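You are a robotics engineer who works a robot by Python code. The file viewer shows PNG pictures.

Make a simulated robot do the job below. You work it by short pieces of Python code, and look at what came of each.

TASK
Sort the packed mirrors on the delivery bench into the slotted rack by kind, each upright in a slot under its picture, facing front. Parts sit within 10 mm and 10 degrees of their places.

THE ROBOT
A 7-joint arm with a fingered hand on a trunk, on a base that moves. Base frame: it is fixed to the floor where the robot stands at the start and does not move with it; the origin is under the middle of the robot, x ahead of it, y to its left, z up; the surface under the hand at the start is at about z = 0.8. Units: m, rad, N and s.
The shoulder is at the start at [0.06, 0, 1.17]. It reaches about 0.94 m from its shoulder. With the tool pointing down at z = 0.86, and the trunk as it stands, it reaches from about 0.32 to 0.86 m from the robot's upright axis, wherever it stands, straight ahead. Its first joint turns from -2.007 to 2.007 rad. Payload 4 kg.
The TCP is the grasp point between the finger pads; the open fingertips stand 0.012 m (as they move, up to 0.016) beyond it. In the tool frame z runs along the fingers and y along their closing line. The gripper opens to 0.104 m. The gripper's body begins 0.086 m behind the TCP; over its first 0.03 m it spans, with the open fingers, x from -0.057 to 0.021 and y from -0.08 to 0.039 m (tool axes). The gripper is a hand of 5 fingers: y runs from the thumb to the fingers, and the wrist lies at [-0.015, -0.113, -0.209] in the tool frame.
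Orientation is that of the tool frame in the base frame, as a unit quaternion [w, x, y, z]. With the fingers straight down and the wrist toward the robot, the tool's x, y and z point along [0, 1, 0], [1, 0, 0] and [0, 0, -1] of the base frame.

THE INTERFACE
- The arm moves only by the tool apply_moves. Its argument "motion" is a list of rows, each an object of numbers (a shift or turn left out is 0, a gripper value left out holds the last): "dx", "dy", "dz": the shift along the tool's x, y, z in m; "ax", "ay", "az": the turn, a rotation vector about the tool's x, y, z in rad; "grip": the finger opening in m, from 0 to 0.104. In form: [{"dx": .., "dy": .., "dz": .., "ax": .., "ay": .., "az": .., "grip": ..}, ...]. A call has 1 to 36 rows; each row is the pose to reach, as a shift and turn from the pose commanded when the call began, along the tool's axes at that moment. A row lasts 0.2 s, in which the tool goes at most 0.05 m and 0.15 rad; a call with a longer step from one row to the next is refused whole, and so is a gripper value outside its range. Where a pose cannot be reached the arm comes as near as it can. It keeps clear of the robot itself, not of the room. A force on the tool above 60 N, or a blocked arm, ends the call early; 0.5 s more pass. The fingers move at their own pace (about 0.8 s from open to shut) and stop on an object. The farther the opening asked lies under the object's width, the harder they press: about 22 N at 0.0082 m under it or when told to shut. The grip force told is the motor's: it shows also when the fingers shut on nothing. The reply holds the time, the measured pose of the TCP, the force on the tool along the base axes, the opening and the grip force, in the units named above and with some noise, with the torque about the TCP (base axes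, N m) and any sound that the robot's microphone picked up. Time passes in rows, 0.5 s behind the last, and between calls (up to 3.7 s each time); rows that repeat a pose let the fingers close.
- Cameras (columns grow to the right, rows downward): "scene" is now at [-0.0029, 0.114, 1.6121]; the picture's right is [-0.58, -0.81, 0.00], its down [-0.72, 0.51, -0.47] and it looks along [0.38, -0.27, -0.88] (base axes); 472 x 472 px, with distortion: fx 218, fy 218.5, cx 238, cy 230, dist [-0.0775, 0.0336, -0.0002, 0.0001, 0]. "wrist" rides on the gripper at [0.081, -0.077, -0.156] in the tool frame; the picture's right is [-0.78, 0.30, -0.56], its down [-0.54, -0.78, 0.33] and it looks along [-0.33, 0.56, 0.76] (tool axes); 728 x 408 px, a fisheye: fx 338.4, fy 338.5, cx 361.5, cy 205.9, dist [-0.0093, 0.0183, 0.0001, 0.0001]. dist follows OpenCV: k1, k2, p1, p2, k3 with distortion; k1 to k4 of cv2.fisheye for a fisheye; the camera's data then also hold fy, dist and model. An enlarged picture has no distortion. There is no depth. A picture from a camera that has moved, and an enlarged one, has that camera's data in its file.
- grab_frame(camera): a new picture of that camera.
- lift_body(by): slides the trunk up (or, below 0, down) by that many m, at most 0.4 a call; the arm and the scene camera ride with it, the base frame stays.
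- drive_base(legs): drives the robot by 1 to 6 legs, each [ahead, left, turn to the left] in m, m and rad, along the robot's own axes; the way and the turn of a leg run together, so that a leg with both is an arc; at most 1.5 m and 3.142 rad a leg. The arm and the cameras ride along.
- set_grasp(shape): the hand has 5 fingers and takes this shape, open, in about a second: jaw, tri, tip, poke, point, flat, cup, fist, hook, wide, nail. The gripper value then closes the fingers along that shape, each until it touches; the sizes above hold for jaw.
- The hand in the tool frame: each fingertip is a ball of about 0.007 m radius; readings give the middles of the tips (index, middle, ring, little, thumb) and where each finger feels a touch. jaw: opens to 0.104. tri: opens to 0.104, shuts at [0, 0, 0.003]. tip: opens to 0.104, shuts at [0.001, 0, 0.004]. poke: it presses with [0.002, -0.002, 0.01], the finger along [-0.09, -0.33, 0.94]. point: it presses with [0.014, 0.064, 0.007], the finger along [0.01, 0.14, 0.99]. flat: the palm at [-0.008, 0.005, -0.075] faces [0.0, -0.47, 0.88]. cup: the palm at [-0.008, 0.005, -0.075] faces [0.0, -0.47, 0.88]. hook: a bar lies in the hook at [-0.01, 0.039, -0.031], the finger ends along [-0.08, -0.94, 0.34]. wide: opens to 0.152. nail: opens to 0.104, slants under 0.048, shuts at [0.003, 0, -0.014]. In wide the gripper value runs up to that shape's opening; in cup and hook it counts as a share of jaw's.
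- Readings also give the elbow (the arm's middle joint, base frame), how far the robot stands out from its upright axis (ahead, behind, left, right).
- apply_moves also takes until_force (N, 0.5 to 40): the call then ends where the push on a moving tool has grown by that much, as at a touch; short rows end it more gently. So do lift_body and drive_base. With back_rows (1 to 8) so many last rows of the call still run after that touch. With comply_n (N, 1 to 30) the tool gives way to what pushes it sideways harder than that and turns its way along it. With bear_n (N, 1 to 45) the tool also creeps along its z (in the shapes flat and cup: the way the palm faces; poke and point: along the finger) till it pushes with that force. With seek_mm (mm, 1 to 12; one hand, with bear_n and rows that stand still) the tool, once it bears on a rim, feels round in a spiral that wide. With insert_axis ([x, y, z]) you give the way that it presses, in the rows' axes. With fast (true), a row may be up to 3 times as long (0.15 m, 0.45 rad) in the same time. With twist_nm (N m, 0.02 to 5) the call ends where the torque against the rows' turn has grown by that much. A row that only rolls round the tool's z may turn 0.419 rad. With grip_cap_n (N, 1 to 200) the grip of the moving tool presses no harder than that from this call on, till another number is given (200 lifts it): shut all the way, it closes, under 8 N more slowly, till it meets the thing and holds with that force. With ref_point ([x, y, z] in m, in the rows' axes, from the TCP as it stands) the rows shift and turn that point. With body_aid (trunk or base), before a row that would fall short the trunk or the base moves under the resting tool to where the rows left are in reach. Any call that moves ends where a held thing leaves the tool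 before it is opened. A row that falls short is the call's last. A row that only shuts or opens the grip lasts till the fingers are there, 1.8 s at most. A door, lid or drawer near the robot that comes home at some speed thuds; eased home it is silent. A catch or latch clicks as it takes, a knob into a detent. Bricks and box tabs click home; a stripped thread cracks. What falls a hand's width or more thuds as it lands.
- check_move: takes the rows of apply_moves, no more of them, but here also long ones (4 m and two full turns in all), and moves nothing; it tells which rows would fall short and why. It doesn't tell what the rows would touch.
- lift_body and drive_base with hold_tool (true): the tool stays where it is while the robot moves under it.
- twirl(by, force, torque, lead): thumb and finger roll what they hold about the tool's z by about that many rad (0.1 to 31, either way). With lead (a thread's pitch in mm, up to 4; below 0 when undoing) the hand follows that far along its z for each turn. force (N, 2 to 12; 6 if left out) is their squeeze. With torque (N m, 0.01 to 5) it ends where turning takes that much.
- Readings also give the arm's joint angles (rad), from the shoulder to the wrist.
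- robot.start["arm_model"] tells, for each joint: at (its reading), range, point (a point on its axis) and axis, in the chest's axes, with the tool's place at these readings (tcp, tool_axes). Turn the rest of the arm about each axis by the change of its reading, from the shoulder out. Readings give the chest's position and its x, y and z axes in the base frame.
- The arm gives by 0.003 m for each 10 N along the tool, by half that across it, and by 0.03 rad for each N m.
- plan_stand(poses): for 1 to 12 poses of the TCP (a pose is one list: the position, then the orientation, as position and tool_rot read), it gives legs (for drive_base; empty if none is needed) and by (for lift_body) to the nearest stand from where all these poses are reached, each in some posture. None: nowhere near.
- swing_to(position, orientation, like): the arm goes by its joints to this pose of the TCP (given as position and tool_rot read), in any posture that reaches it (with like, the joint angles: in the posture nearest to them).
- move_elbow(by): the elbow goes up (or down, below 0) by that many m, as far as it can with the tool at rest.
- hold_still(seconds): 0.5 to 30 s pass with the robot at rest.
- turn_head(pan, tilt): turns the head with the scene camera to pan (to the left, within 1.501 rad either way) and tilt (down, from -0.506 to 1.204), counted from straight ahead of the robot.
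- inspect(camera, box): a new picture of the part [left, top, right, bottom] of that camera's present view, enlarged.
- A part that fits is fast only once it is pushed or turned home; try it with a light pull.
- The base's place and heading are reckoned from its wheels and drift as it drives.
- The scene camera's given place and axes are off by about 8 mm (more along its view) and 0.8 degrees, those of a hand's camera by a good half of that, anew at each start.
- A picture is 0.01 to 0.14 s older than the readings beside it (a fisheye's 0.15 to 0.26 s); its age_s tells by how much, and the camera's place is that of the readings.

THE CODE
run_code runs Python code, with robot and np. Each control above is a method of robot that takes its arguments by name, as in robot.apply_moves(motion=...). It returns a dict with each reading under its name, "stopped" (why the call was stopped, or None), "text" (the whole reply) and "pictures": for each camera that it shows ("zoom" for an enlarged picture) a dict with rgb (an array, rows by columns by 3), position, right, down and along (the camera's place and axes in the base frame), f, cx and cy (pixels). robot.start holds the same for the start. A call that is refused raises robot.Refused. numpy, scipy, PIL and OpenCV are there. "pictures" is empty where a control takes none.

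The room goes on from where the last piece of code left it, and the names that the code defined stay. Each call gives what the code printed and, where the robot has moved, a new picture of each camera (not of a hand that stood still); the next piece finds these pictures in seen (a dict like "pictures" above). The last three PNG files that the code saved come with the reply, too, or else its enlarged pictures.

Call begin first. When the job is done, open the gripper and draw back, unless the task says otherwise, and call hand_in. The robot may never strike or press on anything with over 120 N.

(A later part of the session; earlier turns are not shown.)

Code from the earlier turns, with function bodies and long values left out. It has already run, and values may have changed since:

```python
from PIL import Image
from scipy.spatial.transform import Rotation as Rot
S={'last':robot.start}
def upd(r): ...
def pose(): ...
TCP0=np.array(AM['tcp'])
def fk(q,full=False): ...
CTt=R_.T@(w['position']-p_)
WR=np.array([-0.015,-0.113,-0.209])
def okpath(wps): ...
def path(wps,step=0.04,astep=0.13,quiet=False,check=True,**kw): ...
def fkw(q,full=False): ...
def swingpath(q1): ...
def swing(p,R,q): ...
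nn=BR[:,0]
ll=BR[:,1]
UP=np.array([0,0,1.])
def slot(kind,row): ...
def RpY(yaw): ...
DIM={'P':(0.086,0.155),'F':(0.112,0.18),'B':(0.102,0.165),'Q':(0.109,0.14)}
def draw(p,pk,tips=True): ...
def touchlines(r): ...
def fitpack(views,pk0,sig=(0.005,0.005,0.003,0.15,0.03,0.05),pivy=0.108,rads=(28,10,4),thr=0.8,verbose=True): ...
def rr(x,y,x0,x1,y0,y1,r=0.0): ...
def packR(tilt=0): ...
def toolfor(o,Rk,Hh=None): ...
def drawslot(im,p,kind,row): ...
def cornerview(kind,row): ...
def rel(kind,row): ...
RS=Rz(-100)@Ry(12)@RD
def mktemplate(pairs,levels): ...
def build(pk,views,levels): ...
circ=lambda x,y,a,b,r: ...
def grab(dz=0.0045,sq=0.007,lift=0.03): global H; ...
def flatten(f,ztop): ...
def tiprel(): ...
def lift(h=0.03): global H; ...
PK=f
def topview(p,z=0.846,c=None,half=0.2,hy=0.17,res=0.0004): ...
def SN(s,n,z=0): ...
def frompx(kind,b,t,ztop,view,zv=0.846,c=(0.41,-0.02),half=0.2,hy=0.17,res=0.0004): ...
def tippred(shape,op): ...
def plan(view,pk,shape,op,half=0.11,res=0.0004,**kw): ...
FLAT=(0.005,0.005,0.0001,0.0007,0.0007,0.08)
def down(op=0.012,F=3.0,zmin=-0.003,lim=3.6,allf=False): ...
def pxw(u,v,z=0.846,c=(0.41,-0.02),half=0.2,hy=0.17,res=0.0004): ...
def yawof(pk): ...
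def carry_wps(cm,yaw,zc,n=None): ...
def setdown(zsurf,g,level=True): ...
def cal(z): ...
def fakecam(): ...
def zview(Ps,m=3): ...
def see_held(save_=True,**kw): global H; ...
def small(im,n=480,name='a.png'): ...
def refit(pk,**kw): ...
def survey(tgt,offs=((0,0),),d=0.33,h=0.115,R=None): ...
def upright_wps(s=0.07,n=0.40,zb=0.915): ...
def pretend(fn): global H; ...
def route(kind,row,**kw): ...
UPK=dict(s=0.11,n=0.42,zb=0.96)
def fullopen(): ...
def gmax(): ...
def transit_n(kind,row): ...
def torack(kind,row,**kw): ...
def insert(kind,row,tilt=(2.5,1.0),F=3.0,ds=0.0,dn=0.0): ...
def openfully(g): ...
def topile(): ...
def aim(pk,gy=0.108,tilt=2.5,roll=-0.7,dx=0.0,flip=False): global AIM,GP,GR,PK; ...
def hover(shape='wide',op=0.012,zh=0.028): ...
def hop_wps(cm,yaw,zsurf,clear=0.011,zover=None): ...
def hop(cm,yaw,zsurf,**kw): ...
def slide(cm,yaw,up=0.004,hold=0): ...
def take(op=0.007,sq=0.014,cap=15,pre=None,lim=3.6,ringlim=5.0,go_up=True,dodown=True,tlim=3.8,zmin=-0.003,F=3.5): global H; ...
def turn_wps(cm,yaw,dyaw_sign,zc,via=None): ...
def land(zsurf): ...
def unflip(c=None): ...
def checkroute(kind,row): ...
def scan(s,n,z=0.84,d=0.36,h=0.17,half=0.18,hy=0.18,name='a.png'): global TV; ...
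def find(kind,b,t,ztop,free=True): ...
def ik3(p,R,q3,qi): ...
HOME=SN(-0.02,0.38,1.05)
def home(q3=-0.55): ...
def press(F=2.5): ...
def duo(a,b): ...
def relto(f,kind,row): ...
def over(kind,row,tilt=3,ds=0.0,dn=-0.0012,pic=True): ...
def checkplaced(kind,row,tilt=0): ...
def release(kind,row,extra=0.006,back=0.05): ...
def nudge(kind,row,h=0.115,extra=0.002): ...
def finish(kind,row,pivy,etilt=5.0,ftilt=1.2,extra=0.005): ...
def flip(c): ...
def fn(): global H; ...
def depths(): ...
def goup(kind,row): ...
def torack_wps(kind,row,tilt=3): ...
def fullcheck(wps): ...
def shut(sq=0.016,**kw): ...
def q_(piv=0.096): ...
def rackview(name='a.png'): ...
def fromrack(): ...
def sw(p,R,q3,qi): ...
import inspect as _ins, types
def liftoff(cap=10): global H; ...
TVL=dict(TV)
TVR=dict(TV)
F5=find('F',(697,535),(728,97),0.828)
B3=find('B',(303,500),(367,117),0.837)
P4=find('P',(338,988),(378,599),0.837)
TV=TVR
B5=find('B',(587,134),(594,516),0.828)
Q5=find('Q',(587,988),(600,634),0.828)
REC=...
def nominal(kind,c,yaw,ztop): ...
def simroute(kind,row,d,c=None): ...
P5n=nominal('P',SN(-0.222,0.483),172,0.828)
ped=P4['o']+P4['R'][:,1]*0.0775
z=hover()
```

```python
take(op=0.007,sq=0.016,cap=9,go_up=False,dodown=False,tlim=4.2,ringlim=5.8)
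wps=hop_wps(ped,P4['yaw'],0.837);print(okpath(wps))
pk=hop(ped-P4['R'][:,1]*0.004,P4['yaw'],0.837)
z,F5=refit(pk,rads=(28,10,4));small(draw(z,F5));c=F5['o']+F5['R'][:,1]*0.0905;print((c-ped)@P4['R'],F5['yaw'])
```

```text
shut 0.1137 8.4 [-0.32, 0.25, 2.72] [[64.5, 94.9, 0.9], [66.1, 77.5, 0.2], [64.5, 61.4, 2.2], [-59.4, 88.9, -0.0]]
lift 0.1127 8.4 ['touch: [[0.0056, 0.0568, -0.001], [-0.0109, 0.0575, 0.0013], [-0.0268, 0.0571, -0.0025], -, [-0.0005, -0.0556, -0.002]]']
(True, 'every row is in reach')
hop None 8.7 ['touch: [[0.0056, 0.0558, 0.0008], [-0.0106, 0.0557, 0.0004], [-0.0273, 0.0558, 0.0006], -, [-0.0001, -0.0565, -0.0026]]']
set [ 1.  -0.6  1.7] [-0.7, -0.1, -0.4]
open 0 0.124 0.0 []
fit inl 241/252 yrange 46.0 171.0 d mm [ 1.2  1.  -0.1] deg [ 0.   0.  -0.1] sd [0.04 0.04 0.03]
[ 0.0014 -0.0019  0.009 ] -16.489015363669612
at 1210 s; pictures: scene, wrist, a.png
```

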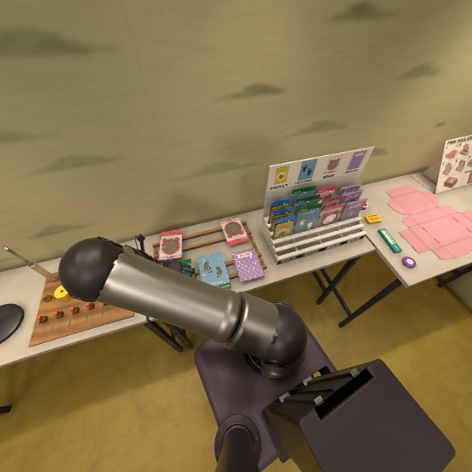

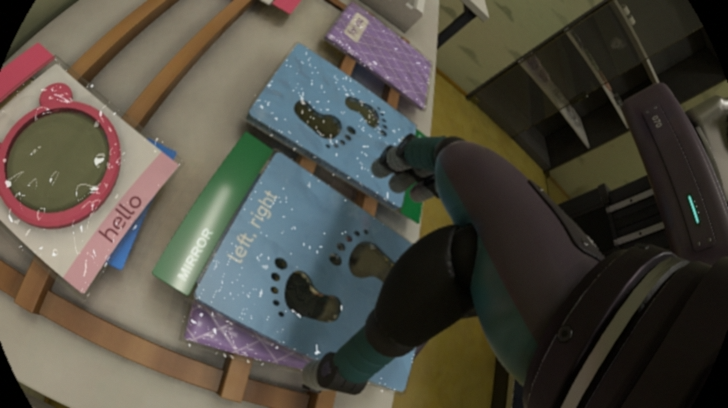

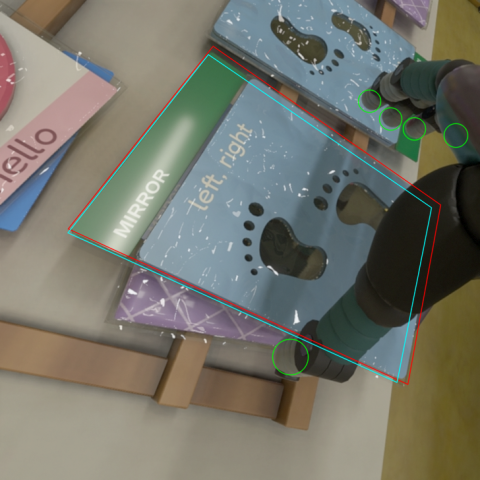

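```python
p0,R0=pose();path([(p0+UP*0.05,R0)],quiet=True)
aim(B3,gy=0.061,tilt=-1,roll=-0.7,dx=0.0005);z=hover('tri',op=0.012);small(draw(z,PK))
down(op=0.006,F=3.5,zmin=0.004);shut(sq=0.014,grip_cap_n=10);print(touchlines(S['last']))
```

```text
open [ 0.0575  0.0587 -0.0586]
[-0.524, 1.484, -0.483, 0.609, 0.0, 1.529, 2.26]
fit inl 90/146 yrange 55.0 145.0 d mm [-0.1  0.2  0.2] deg [-0.  -0.   0.1] sd [0.04 0.04 0.06]
trim 1 [-0.1  0.4 -0.6] [-0.17  0.1  -0.29]
down [-2.4  1.2  3.9] [0.18, -0.25, 0.63] [] [[57.7, 66.9, 2.0], [58.9, 48.8, 0.7], [-7.6, 34.4, 60.9], [-59.4, 58.4, 1.4]]
shut 0.0946 10.1 [-0.18, 0.52, 1.64] [[56.1, 68.1, 2.0], [54.6, 51.1, 2.6], [-7.3, 36.4, 69.9], [-57.0, 59.9, 1.2]]
['touch: [[0.009, 0.0499, 0.0024], [-0.009, 0.0497, 0.0051], -, -, [-0.0001, -0.0525, 0.0007]]']
at 1225 s; pictures: scene, wrist, a.png
```

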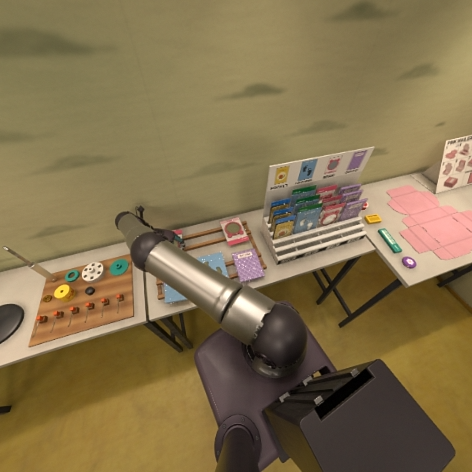

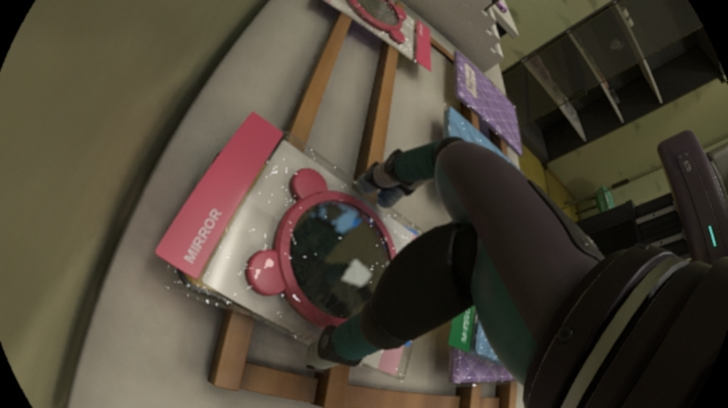

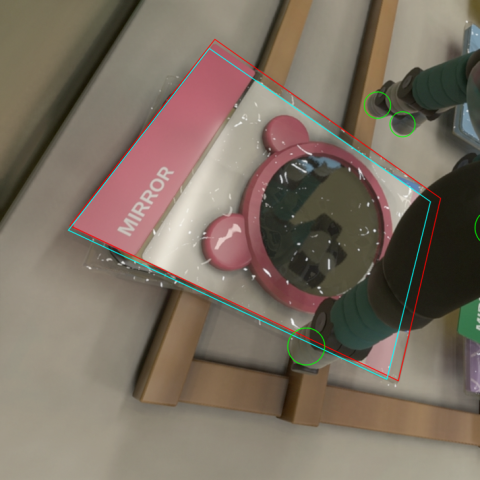

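```python
liftoff()
pk=hop(SN(-0.068,0.302),-11.5,0.828,zover=0.846)
z,B3=refit(pk,rads=(28,10,4));small(draw(z,B3));c=B3['o']+B3['R'][:,1]*0.0775;print(-c@ll,c@nn,B3['yaw'])
```

```text
lift 0.0948 9.8 ['touch: [[0.0096, 0.0515, 0.0014], [-0.0087, 0.0505, 0.0043], -, -, [-0.0001, -0.0511, 0.0009]]'] [[0.0089, 0.056, 0.0036], [-0.0095, 0.0559, 0.0043], [-0.0248, -0.0052, -0.0652], [-0.037, -0.0065, -0.0707], [0.0, -0.0571, 0.0024]]
hop None 9.9 ['touch: [[0.0091, 0.0517, 0.0026], [-0.009, 0.0515, 0.0035], -, -, [-0.0012, -0.0515, 0.0014]]']
set [-0.6  1.   0.7] [-1.0, -0.6, -0.6]
open 0 0.104 0.1 ['touch: [-, [-0.006, 0.0608, 0.0121], -, -, -]']
fit inl 107/157 yrange 20.0 145.0 d mm [2.4 1.1 0.2] deg [-0.1 -0.   0.1] sd [0.04 0.04 0.06]
-0.06635843445272116 0.30226953119424627 -11.434818853827085
at 1233 s; pictures: scene, wrist, a.png
```

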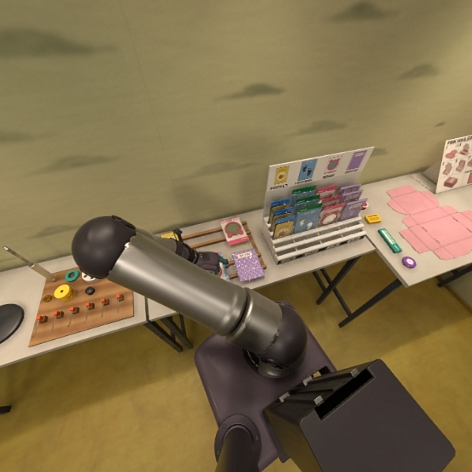

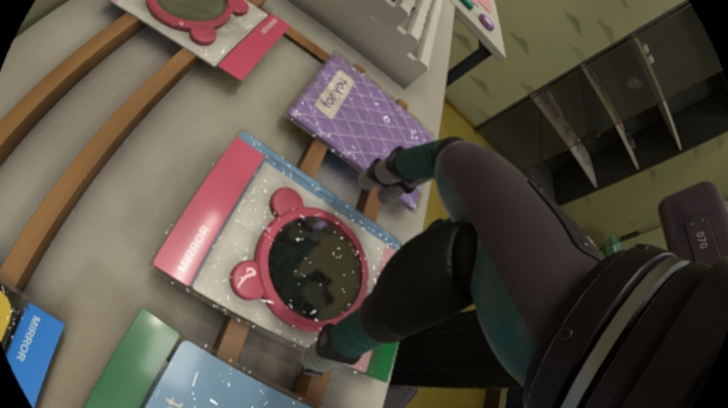

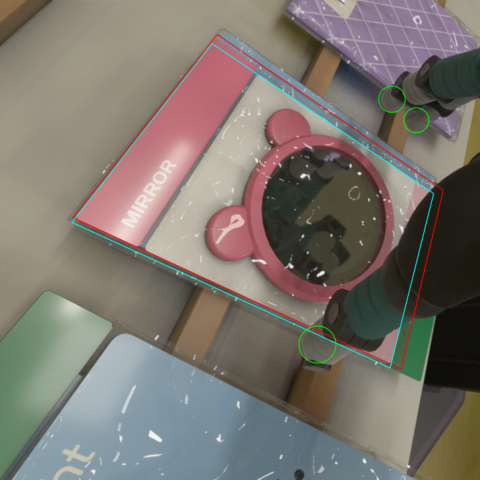

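```python
p0,R0=pose();path([(p0+UP*0.06,R0)],quiet=True)
v=scan(-0.17,0.45,0.828,d=0.38,h=0.17,half=0.17,hy=0.15)
```

```text
[-0.737, 0.803, -0.534, 1.414, -0.005, 1.213, 2.059]
at 1237 s; pictures: scene, wrist, a.png
```

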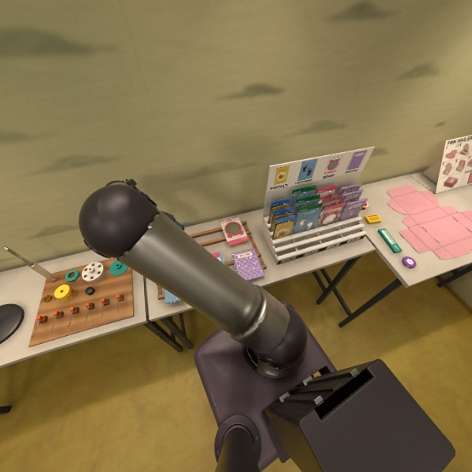

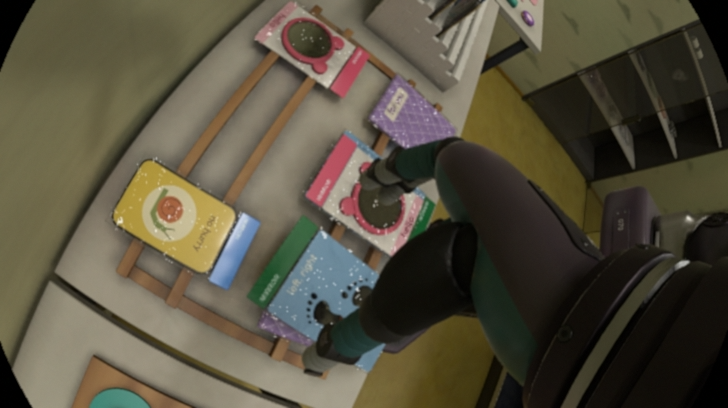

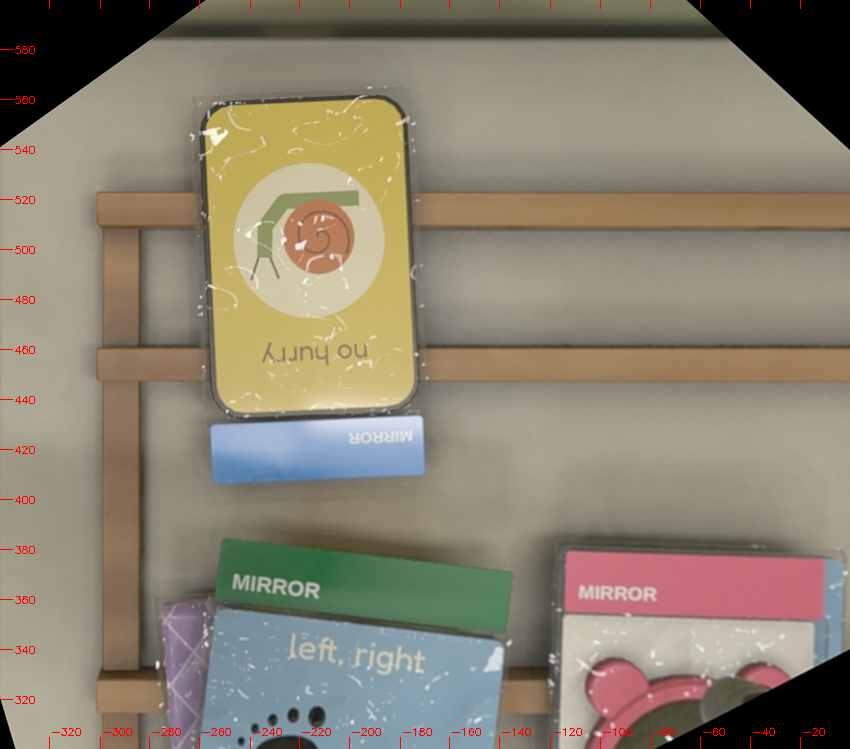

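```python
P5=find('P',(301,92),(319,479),0.828)
flip(SN(-0.12,0.40,0.99))
aim(P5,gy=0.079,tilt=-1,roll=-0.7);print('cam n',(GP+GR@CTt)@nn,'wrist',GP+GR@WR)
z=hover('tri',op=0.012);small(draw(z,PK))
```

```text
fit inl 423/423 yrange 4.0 145.0 d mm [0.4 1.1 1. ] deg [ 0.2 -0.1  0.4] sd [0.21 0.34 0.04]
corner z [0.8285 0.8287 0.8293 0.8291]
fit inl 420/420 yrange 4.0 145.0 d mm [-0.1 -0.   0.2] deg [-0.  0.  0.] sd [0.04 0.04 0.04]
centre s,n -0.2161 0.485 yaw 173.2
[0.188, 0.696, 0.08, 1.724, -2.197, -0.684, 1.222] [0.1371, -0.0414, 1.462]
cam n 0.40434881175280724 wrist [0.511  0.0145 1.0313]
[0.03, 1.272, 0.098, 1.047, -2.382, -0.878, 1.164]
fit inl 273/277 yrange 4.0 145.0 d mm [ 1.1 -0.4 -0.1] deg [0.  0.  0.1] sd [0.04 0.04 0.04]
at 1244 s; pictures: scene, wrist, a.png
```

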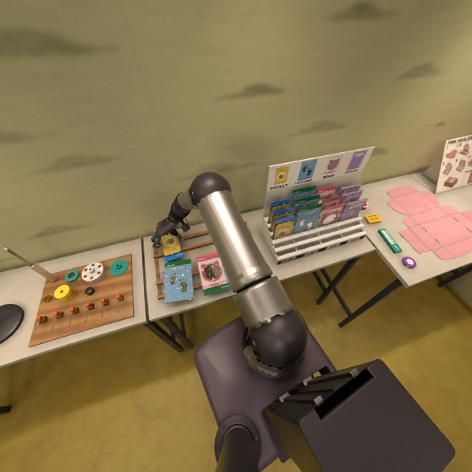

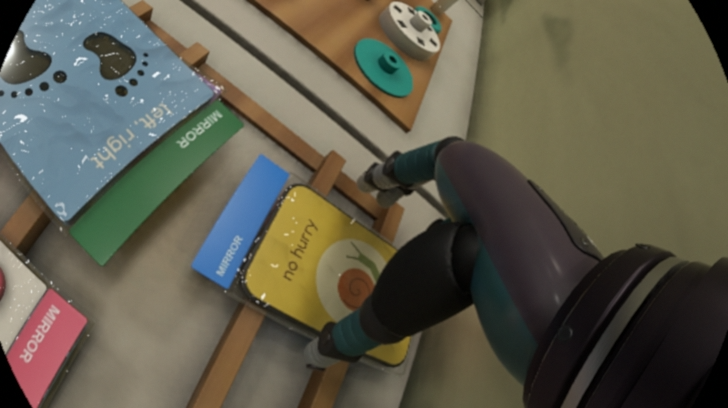

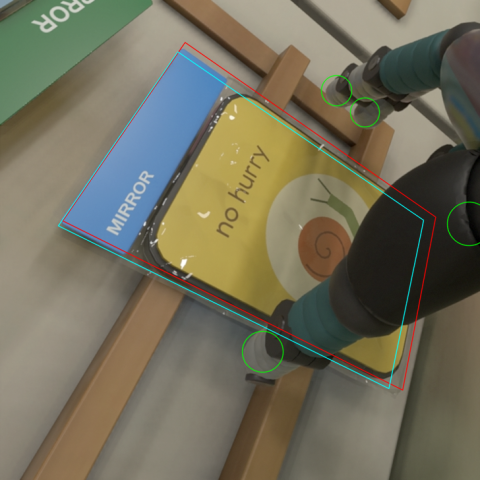

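```python
take(op=0.010,sq=0.014,cap=10,go_up=False,zmin=0.0045)
wps=turn_wps(SN(-0.066,0.466),-10,-1,0.863,via=SN(-0.13,0.465));print(okpath(wps))
r=path(wps,step=0.03,astep=0.14);print(r['joint angles'],touchlines(r))
pk=land(0.819)
z,P5=refit(pk,rads=(28,10,4));small(draw(z,P5));c=P5['o']+P5['R'][:,1]*0.0775;print(-c@ll,c@nn,P5['yaw'])
```

```text
trim 1 [1.  0.5 0.3] [0.07 0.1  0.08]
down [-1.   0.6  4.2] [0.27, 0.67, 0.23] [] [[56.1, 89.0, 1.3], [55.3, 71.9, 1.2], [-7.1, 55.8, 59.9], [-55.5, 79.7, 1.2]]
shut 0.0879 9.6 [-0.03, 0.05, -0.11] [[49.0, 89.1, -0.5], [49.5, 70.9, 0.3], [-6.8, 55.7, 68.1], [-46.7, 80.3, 0.1]]
lift 0.0879 10.0 ['touch: [[0.0088, 0.0442, 0.0029], [-0.0085, 0.0441, 0.0035], -, -, [-0.0006, -0.0422, 0.0024]]']
(True, 'every row is in reach')
t 1258.9 pos [ 0.4729 -0.0152  0.865 ] q [ 0.004  0.996 -0.088 -0.008] F [-0.2, 0.5, -1.4] w 0.0879 gf 9.9 stop None
[0.33, 1.461, 1.014, 1.18, -1.6, 1.655, 2.553] ['touch: [[0.0089, 0.0437, 0.003], [-0.0088, 0.044, 0.0045], -, -, [-0.0007, -0.0426, 0.0025]]']
set [-1.7 -1.4  2.3] [0.1, 0.3, -0.4]
open 0 0.0965 0.0 []
fit inl 226/232 yrange 4.0 145.0 d mm [1.3 2.5 0. ] deg [-0.  0. -0.] sd [0.04 0.04 0.05]
-0.06300644778043615 0.46714466139641925 -10.079136696957189
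at 1266 s; pictures: scene, wrist, a.png
```

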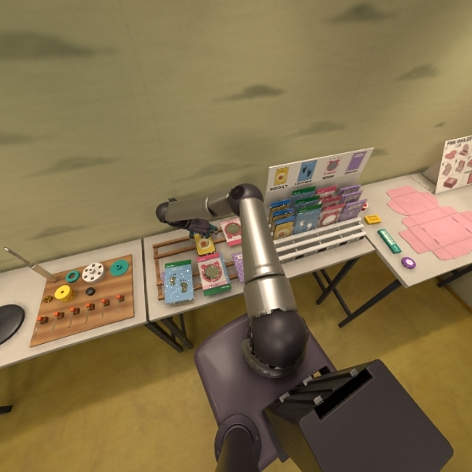

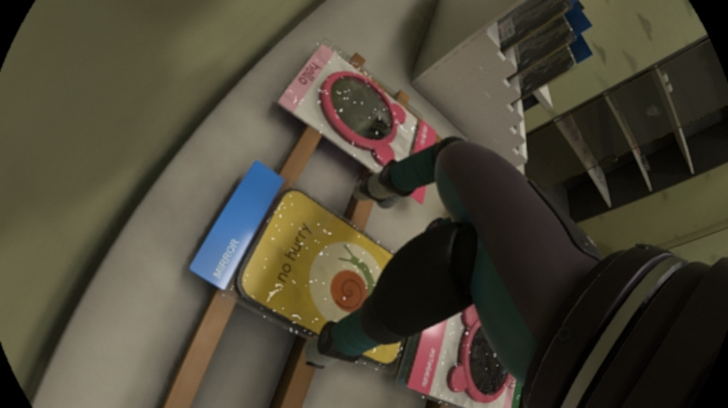

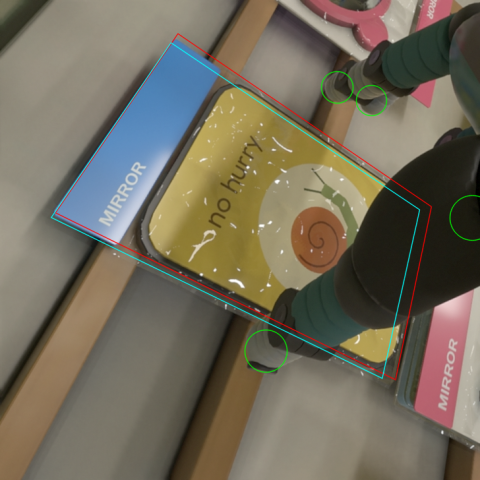

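```python
print(S['last']['elbow'])
home();print(S['last']['joint angles'],S['last']['elbow'],S['last']['chest position'])
vA0=scan(-0.12,0.39,0.832,d=0.40,h=0.2,half=0.2,hy=0.22,name='b.png');TA0=dict(TV)
vB0=scan(0.2,0.33,0.85,d=0.42,h=0.2,half=0.2,hy=0.17,name='a.png');TB0=dict(TV)
```

```text
[0.2514, -0.1088, 1.2289]
no swing 0.08878001635311972 [-0.4616  0.6086 -0.55    1.6975 -0.1532  0.9857  1.8222] [ 0.77   1.021  1.295  1.693 -1.285  1.632  2.536]
[0.77, 1.021, 1.295, 1.693, -1.285, 1.632, 2.536] [0.1301, -0.2062, 1.383] [-0.1394, 0.0003, 1.1971]
[0.417, 0.934, 1.222, 1.707, -1.082, 1.62, 2.824]
[1.559, 0.728, 1.518, 2.079, -1.196, 1.398, 2.187]
at 1273 s; pictures: scene, wrist, b.png, a.png
```

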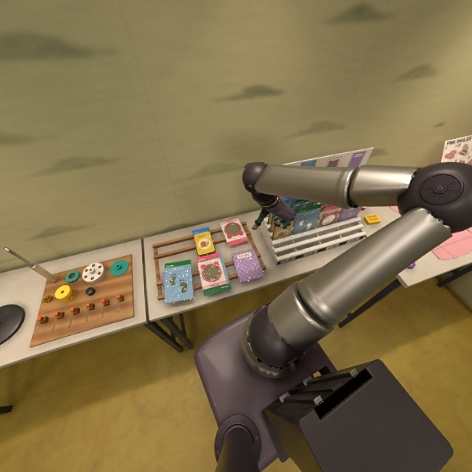

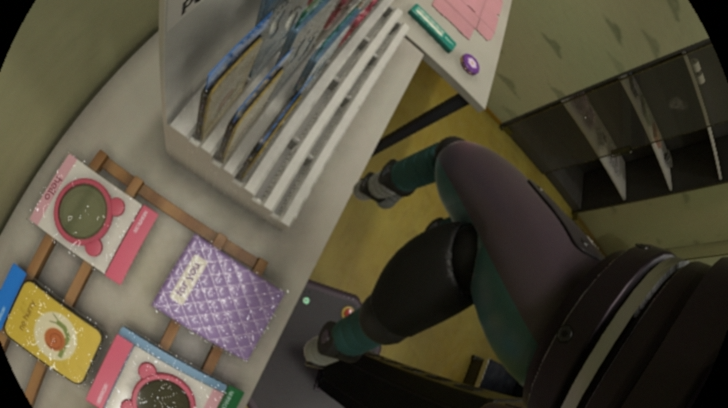

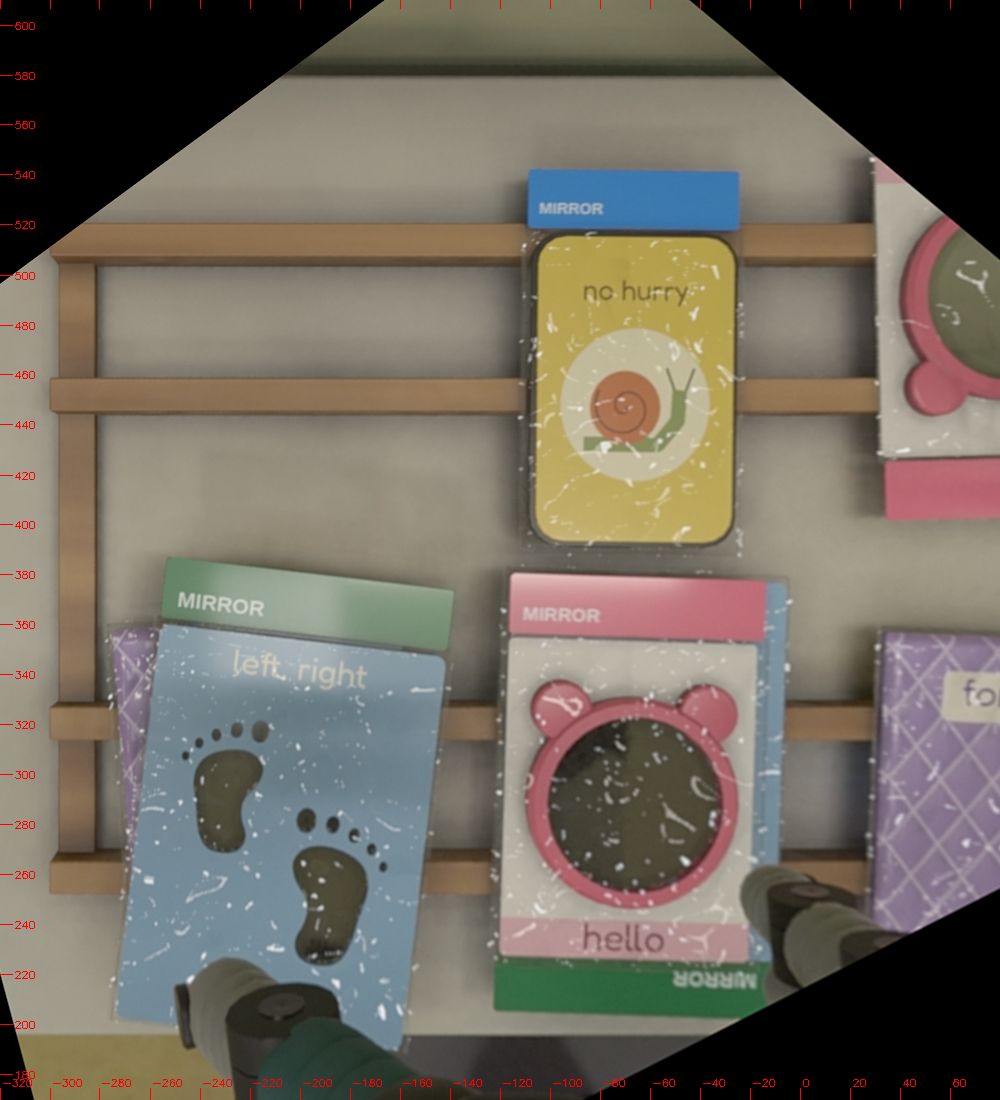

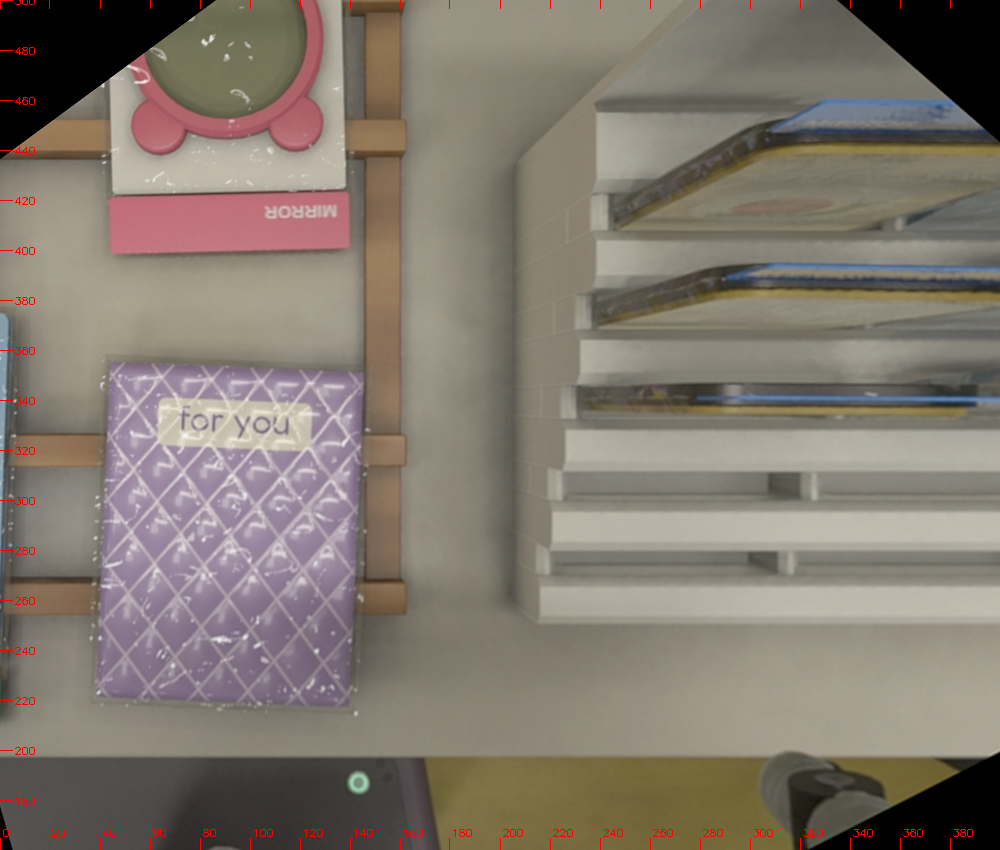

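```python
def home2():
    p0,R0=pose()
    if np.linalg.norm(p0-HOME)>0.02: path([(np.r_[p0[:2],max(p0[2],0.96)],R0),(HOME,RS)],quiet=True)
    for it in range(4):
        qn=np.array(S['last']['joint angles'])
        if abs(qn[2]+0.55)<0.25: break
        q3=qn[2]+np.clip(-0.55-qn[2],-0.8,0.8);q=qn.copy()
        for a in np.linspace(qn[2],q3,9)[1:]: q,e=ik3(HOME,RS,a,q)
        dev=np.abs(swingpath(q)[:,:3]-HOME).max()
        if e<1e-3 and dev<0.05: swing(HOME,RS,q)
        else: print('no swing',dev,q,qn);break
    print(S['last']['joint angles'],S['last']['elbow'],S['last']['chest position'])
home2()
vA0=scan(-0.12,0.39,0.832,d=0.40,h=0.2,half=0.2,hy=0.22,name='b.png');TA0=dict(TV)
vB0=scan(0.2,0.33,0.85,d=0.42,h=0.2,half=0.2,hy=0.17,name='a.png');TB0=dict(TV)
```

```text
Traceback (most recent call last):
  File "code159", line 13, in <module>
    home2()
    ~~~~~^^
  File "code159", line 8, in home2
    for a in np.linspace(qn[2],q3,9)[1:]: q,e=ik3(HOME,RS,a,q)
                                              ~~~^^^^^^^^^^^^^
  File "code91", line 5, in ik3
    pp,RR,pts,axs=fk(q,True);e=np.r_[p-pp,0.3*Rot.from_matrix(R@RR.T).as_rotvec()]
                  ~~^^^^^^^^
  File "code5", line 11, in fk
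    p=R@TCP0+t;Rt=R@TA0
                  ~^~~~
ValueError: matmul: Input operand 1 does not have enough dimensions (has 0, gufunc core with signature (n?,k),(k,m?)->(n?,m?) requires 1)
at 1275 s; pictures: scene, wrist
```

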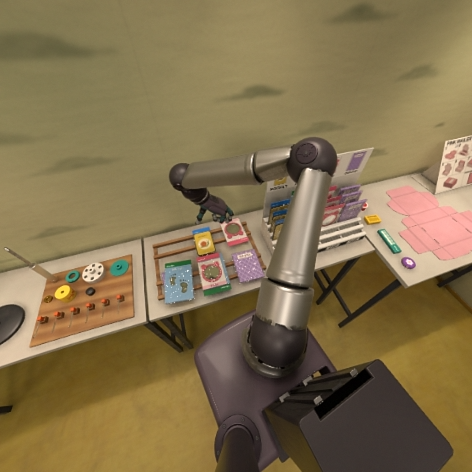

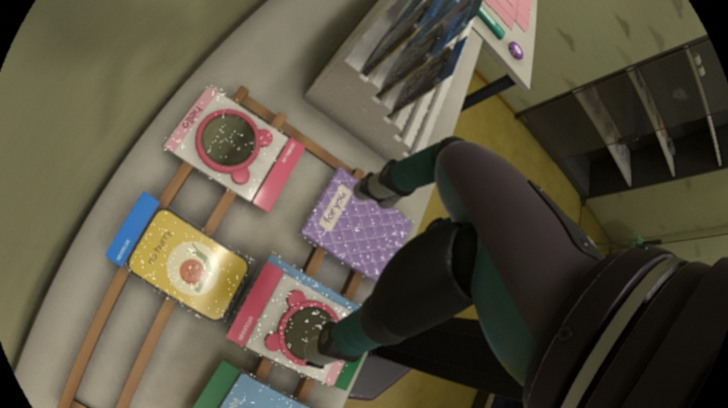

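```python
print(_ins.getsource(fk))
am=robot.start['arm_model'];print(am['tcp'],am['tool_axes'],TCP0)
used=set()
def allnames(co):
    s=set(co.co_names)
    for c in co.co_consts:
        if hasattr(c,'co_names'): s|=allnames(c)
    return s
for k,f_ in list(globals().items()):
    if isinstance(f_,types.FunctionType) and f_.__globals__ is globals(): used|=allnames(f_.__code__)
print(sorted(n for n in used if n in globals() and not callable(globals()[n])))
```

```text
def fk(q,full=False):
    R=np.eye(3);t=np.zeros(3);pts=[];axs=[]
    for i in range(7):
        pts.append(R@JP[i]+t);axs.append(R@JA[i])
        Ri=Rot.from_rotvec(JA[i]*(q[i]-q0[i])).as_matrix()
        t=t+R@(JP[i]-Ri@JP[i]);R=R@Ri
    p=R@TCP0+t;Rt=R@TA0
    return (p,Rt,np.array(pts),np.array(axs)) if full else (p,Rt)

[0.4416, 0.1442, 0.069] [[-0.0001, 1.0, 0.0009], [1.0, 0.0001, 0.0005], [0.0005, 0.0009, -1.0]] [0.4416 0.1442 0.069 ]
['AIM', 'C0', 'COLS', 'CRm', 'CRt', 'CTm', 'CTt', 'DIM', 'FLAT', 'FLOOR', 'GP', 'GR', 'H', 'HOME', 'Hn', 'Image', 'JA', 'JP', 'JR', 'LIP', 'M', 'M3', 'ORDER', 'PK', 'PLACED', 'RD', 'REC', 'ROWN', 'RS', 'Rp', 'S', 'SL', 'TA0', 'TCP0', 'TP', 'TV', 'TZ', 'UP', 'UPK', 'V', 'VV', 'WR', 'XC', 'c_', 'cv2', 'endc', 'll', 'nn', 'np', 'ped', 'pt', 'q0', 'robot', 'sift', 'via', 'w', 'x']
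at 1275 s; pictures: none, as the robot has not moved
```

```python
TA0=np.array(am['tool_axes'],float).T
pf,Rf=fkw(np.array(S['last']['joint angles']));p0,R0=pose();print((pf-p0)*1000,np.degrees(Rot.from_matrix(Rf@R0.T).as_rotvec()))
assert np.linalg.norm(pf-p0)<0.01
home2()
vA0=scan(-0.12,0.39,0.832,d=0.40,h=0.2,half=0.2,hy=0.22,name='b.png');TVA=dict(TV)
vB0=scan(0.2,0.33,0.85,d=0.42,h=0.2,half=0.2,hy=0.17,name='a.png');TVB=dict(TV)
```

```text
Traceback (most recent call last):
  File "code161", line 2, in <module>
    pf,Rf=fkw(np.array(S['last']['joint angles']));p0,R0=pose();print((pf-p0)*1000,np.degrees(Rot.from_matrix(Rf@R0.T).as_rotvec()))
    ^^^^^
ValueError: too many values to unpack (expected 2)
at 1275 s; pictures: none, as the robot has not moved
```

```python
pf,Rf=fkw(np.array(S['last']['joint angles']))[:2];p0,R0=pose();print((pf-p0)*1000,np.degrees(Rot.from_matrix(Rf@R0.T).as_rotvec()))
assert np.linalg.norm(pf-p0)<0.01
home2()
vA0=scan(-0.12,0.39,0.832,d=0.40,h=0.2,half=0.2,hy=0.22,name='b.png');TVA=dict(TV)
vB0=scan(0.2,0.33,0.85,d=0.42,h=0.2,half=0.2,hy=0.17,name='a.png');TVB=dict(TV)
```

```text
[-1.1642 -0.9187  0.0618] [-0.0212  0.0442  0.0099]
t 1277.1 pos [ 0.3782 -0.0446  1.0492] q [-0.104  0.991 -0.087  0.007] F [-0.5, 0.0, 0.5] w 0.0961 gf 0.1 stop None
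[0.255, 0.581, 0.401, 1.693, -0.703, 1.154, 2.222]
t 1279.2 pos [ 0.3783 -0.044   1.0499] q [-0.102  0.991 -0.087  0.006] F [-0.6, 0.2, -0.1] w 0.0961 gf 0.0 stop None
[-0.36, 0.583, -0.412, 1.693, -0.25, 1.005, 1.892]
[-0.36, 0.583, -0.412, 1.693, -0.25, 1.005, 1.892] [0.0994, 0.0695, 1.4896] [-0.1394, 0.0012, 1.1967]
[-0.661, 0.559, -0.354, 1.698, -0.215, 1.14, 2.199]
[-0.185, 0.223, -0.651, 2.08, -0.401, 0.799, 1.574]
at 1285 s; pictures: scene, wrist, b.png, a.png
```

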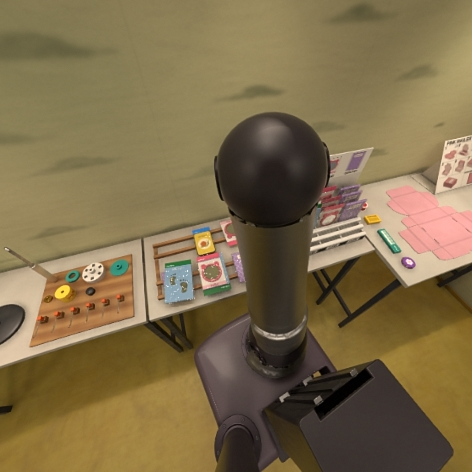

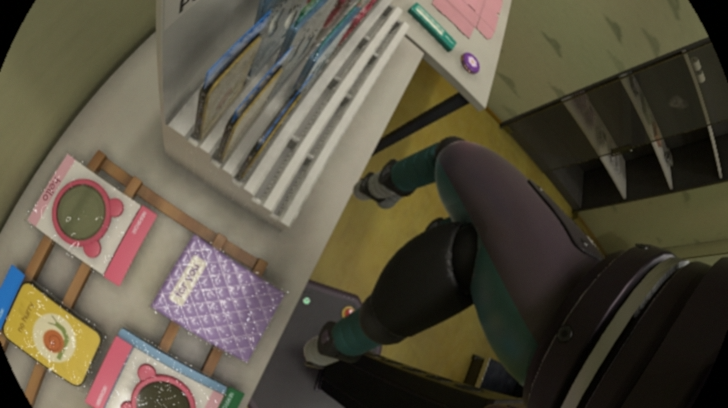

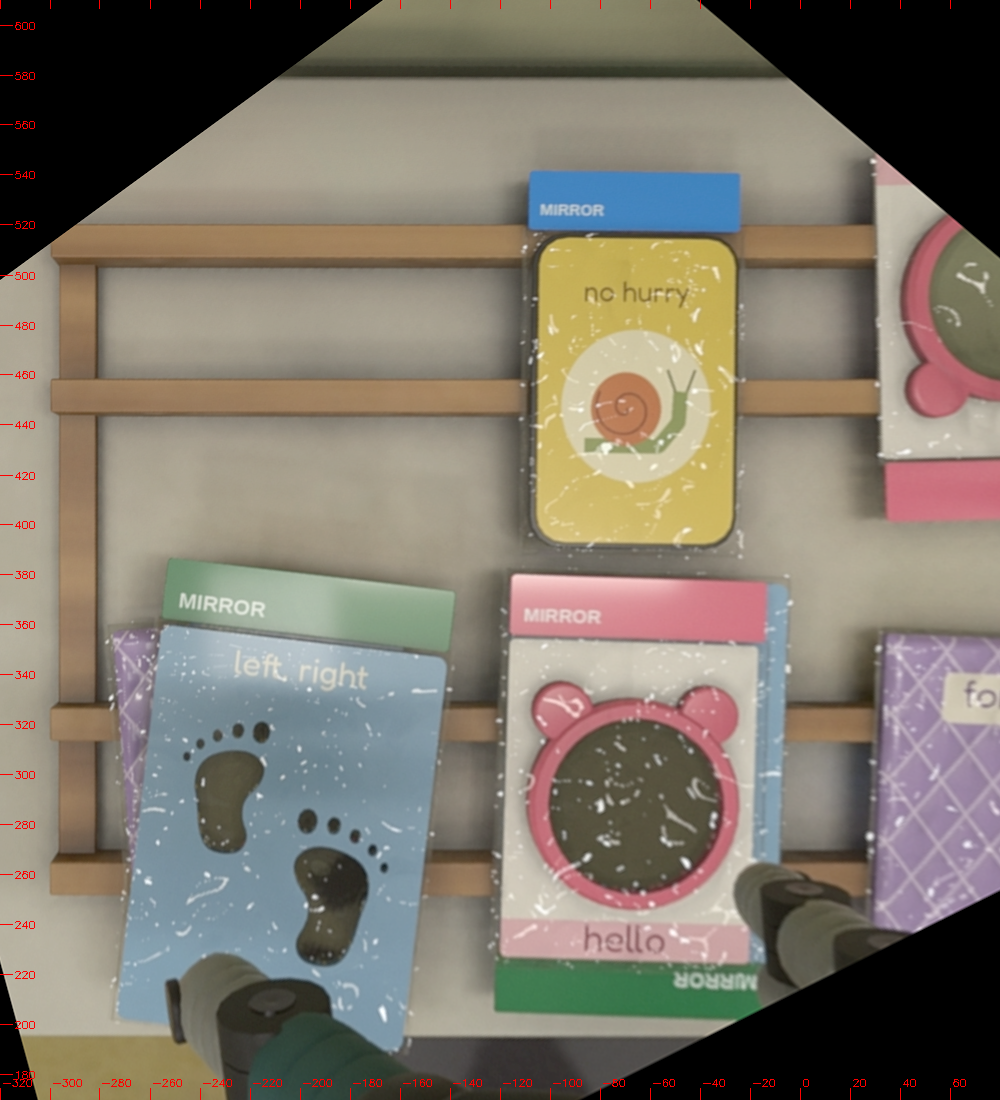

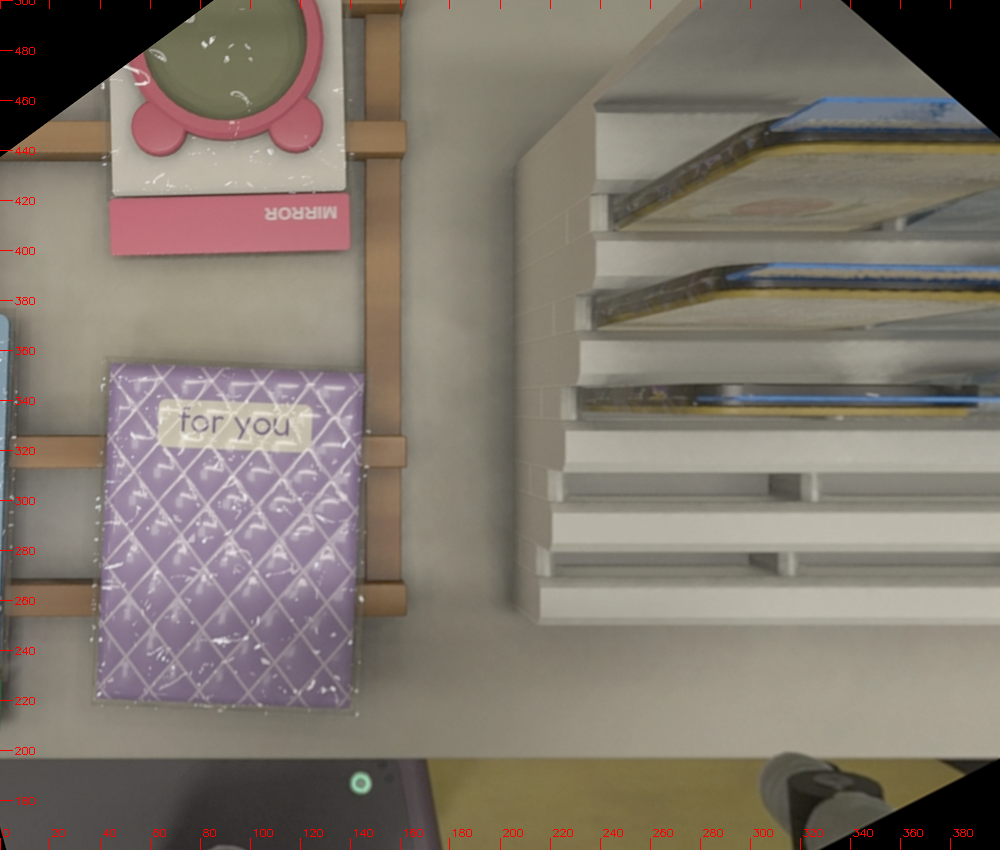

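```python
path([(HOME,RS)],quiet=True)
ims=[]
for pan in (1.5,-1.5):
    r=upd(robot.turn_head(pan=pan,tilt=0.95));ims.append(robot.grab_frame(camera='scene')['pictures']['scene']['rgb'])
upd(robot.turn_head(pan=-0.5,tilt=0.9))
Image.fromarray(np.hstack(ims)).save('a.png')
```

```text
at 1294 s; pictures: scene, wrist, a.png
```

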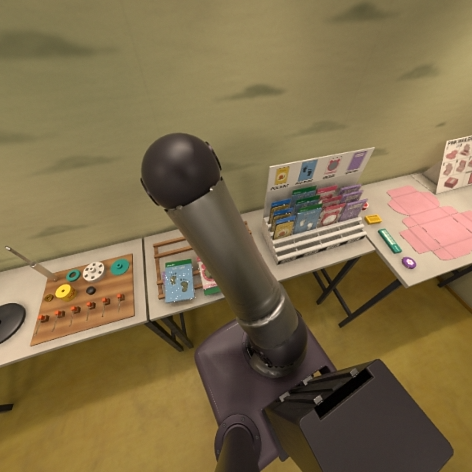

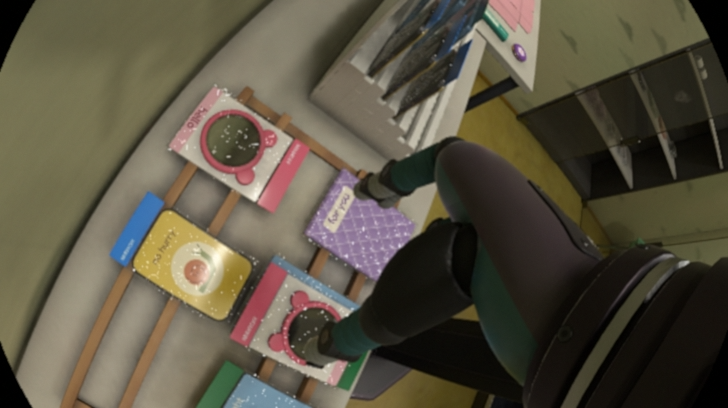

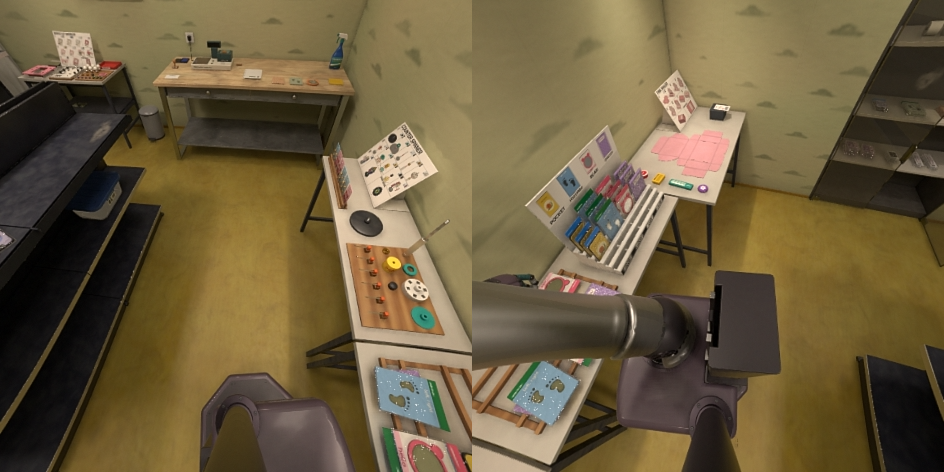

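```python
r=upd(robot.drive_base(legs=[[-0.08,0,0]]));print(r['stopped'],r['robot x, y, heading'],r['chest position'])
vA1=scan(-0.12,0.39,0.832,d=0.40,h=0.2,half=0.2,hy=0.22,name='b.png');TVA1=dict(TV)
vB1=scan(0.2,0.33,0.85,d=0.42,h=0.2,half=0.2,hy=0.17,name='a.png');TVB1=dict(TV)
def cen(pk): return pk['o']+pk['R'][:,1]*DIM[pk['kind']][1]/2
def fitat(view,pk):
    zt=pk['o'][2]+0.0045
    return flatten(fitpack([view],pk,sig=FLAT,rads=(28,10,4),verbose=False),zt)
A_=[];B_=[]
for nm,pk_,v0,v1 in [('F5',F5,vA0,vA1),('B3',B3,vA0,vA1),('P5',P5,vA0,vA1),('Q5',Q5,vB0,vB1),('B5',B5,vB0,vB1)]:
    a_=fitat(v0,pk_);b_=fitat(v1,pk_);dd=cen(b_)-cen(a_);A_.append(cen(a_));B_.append(cen(b_))
    print(nm,'ds,dn mm',round(-dd@ll*1000,2),round(dd@nn*1000,2),'dyaw',round(b_['yaw']-a_['yaw'],2))
```

```text
None [-0.2243, -0.0008, -0.0] [-0.2285, 0.0012, 1.1974]
[-0.567, 0.771, -0.396, 1.363, -0.127, 1.241, 2.051]
[-0.173, 0.417, -0.593, 1.831, -0.257, 0.887, 1.532]
F5 ds,dn mm 0.58 0.06 dyaw -0.07
B3 ds,dn mm 0.56 0.01 dyaw -0.04
P5 ds,dn mm 0.72 -0.07 dyaw -0.06
Q5 ds,dn mm -1.19 0.3 dyaw -0.06
B5 ds,dn mm -1.05 0.26 dyaw -0.05
at 1301 s; pictures: scene, wrist, b.png, a.png
```

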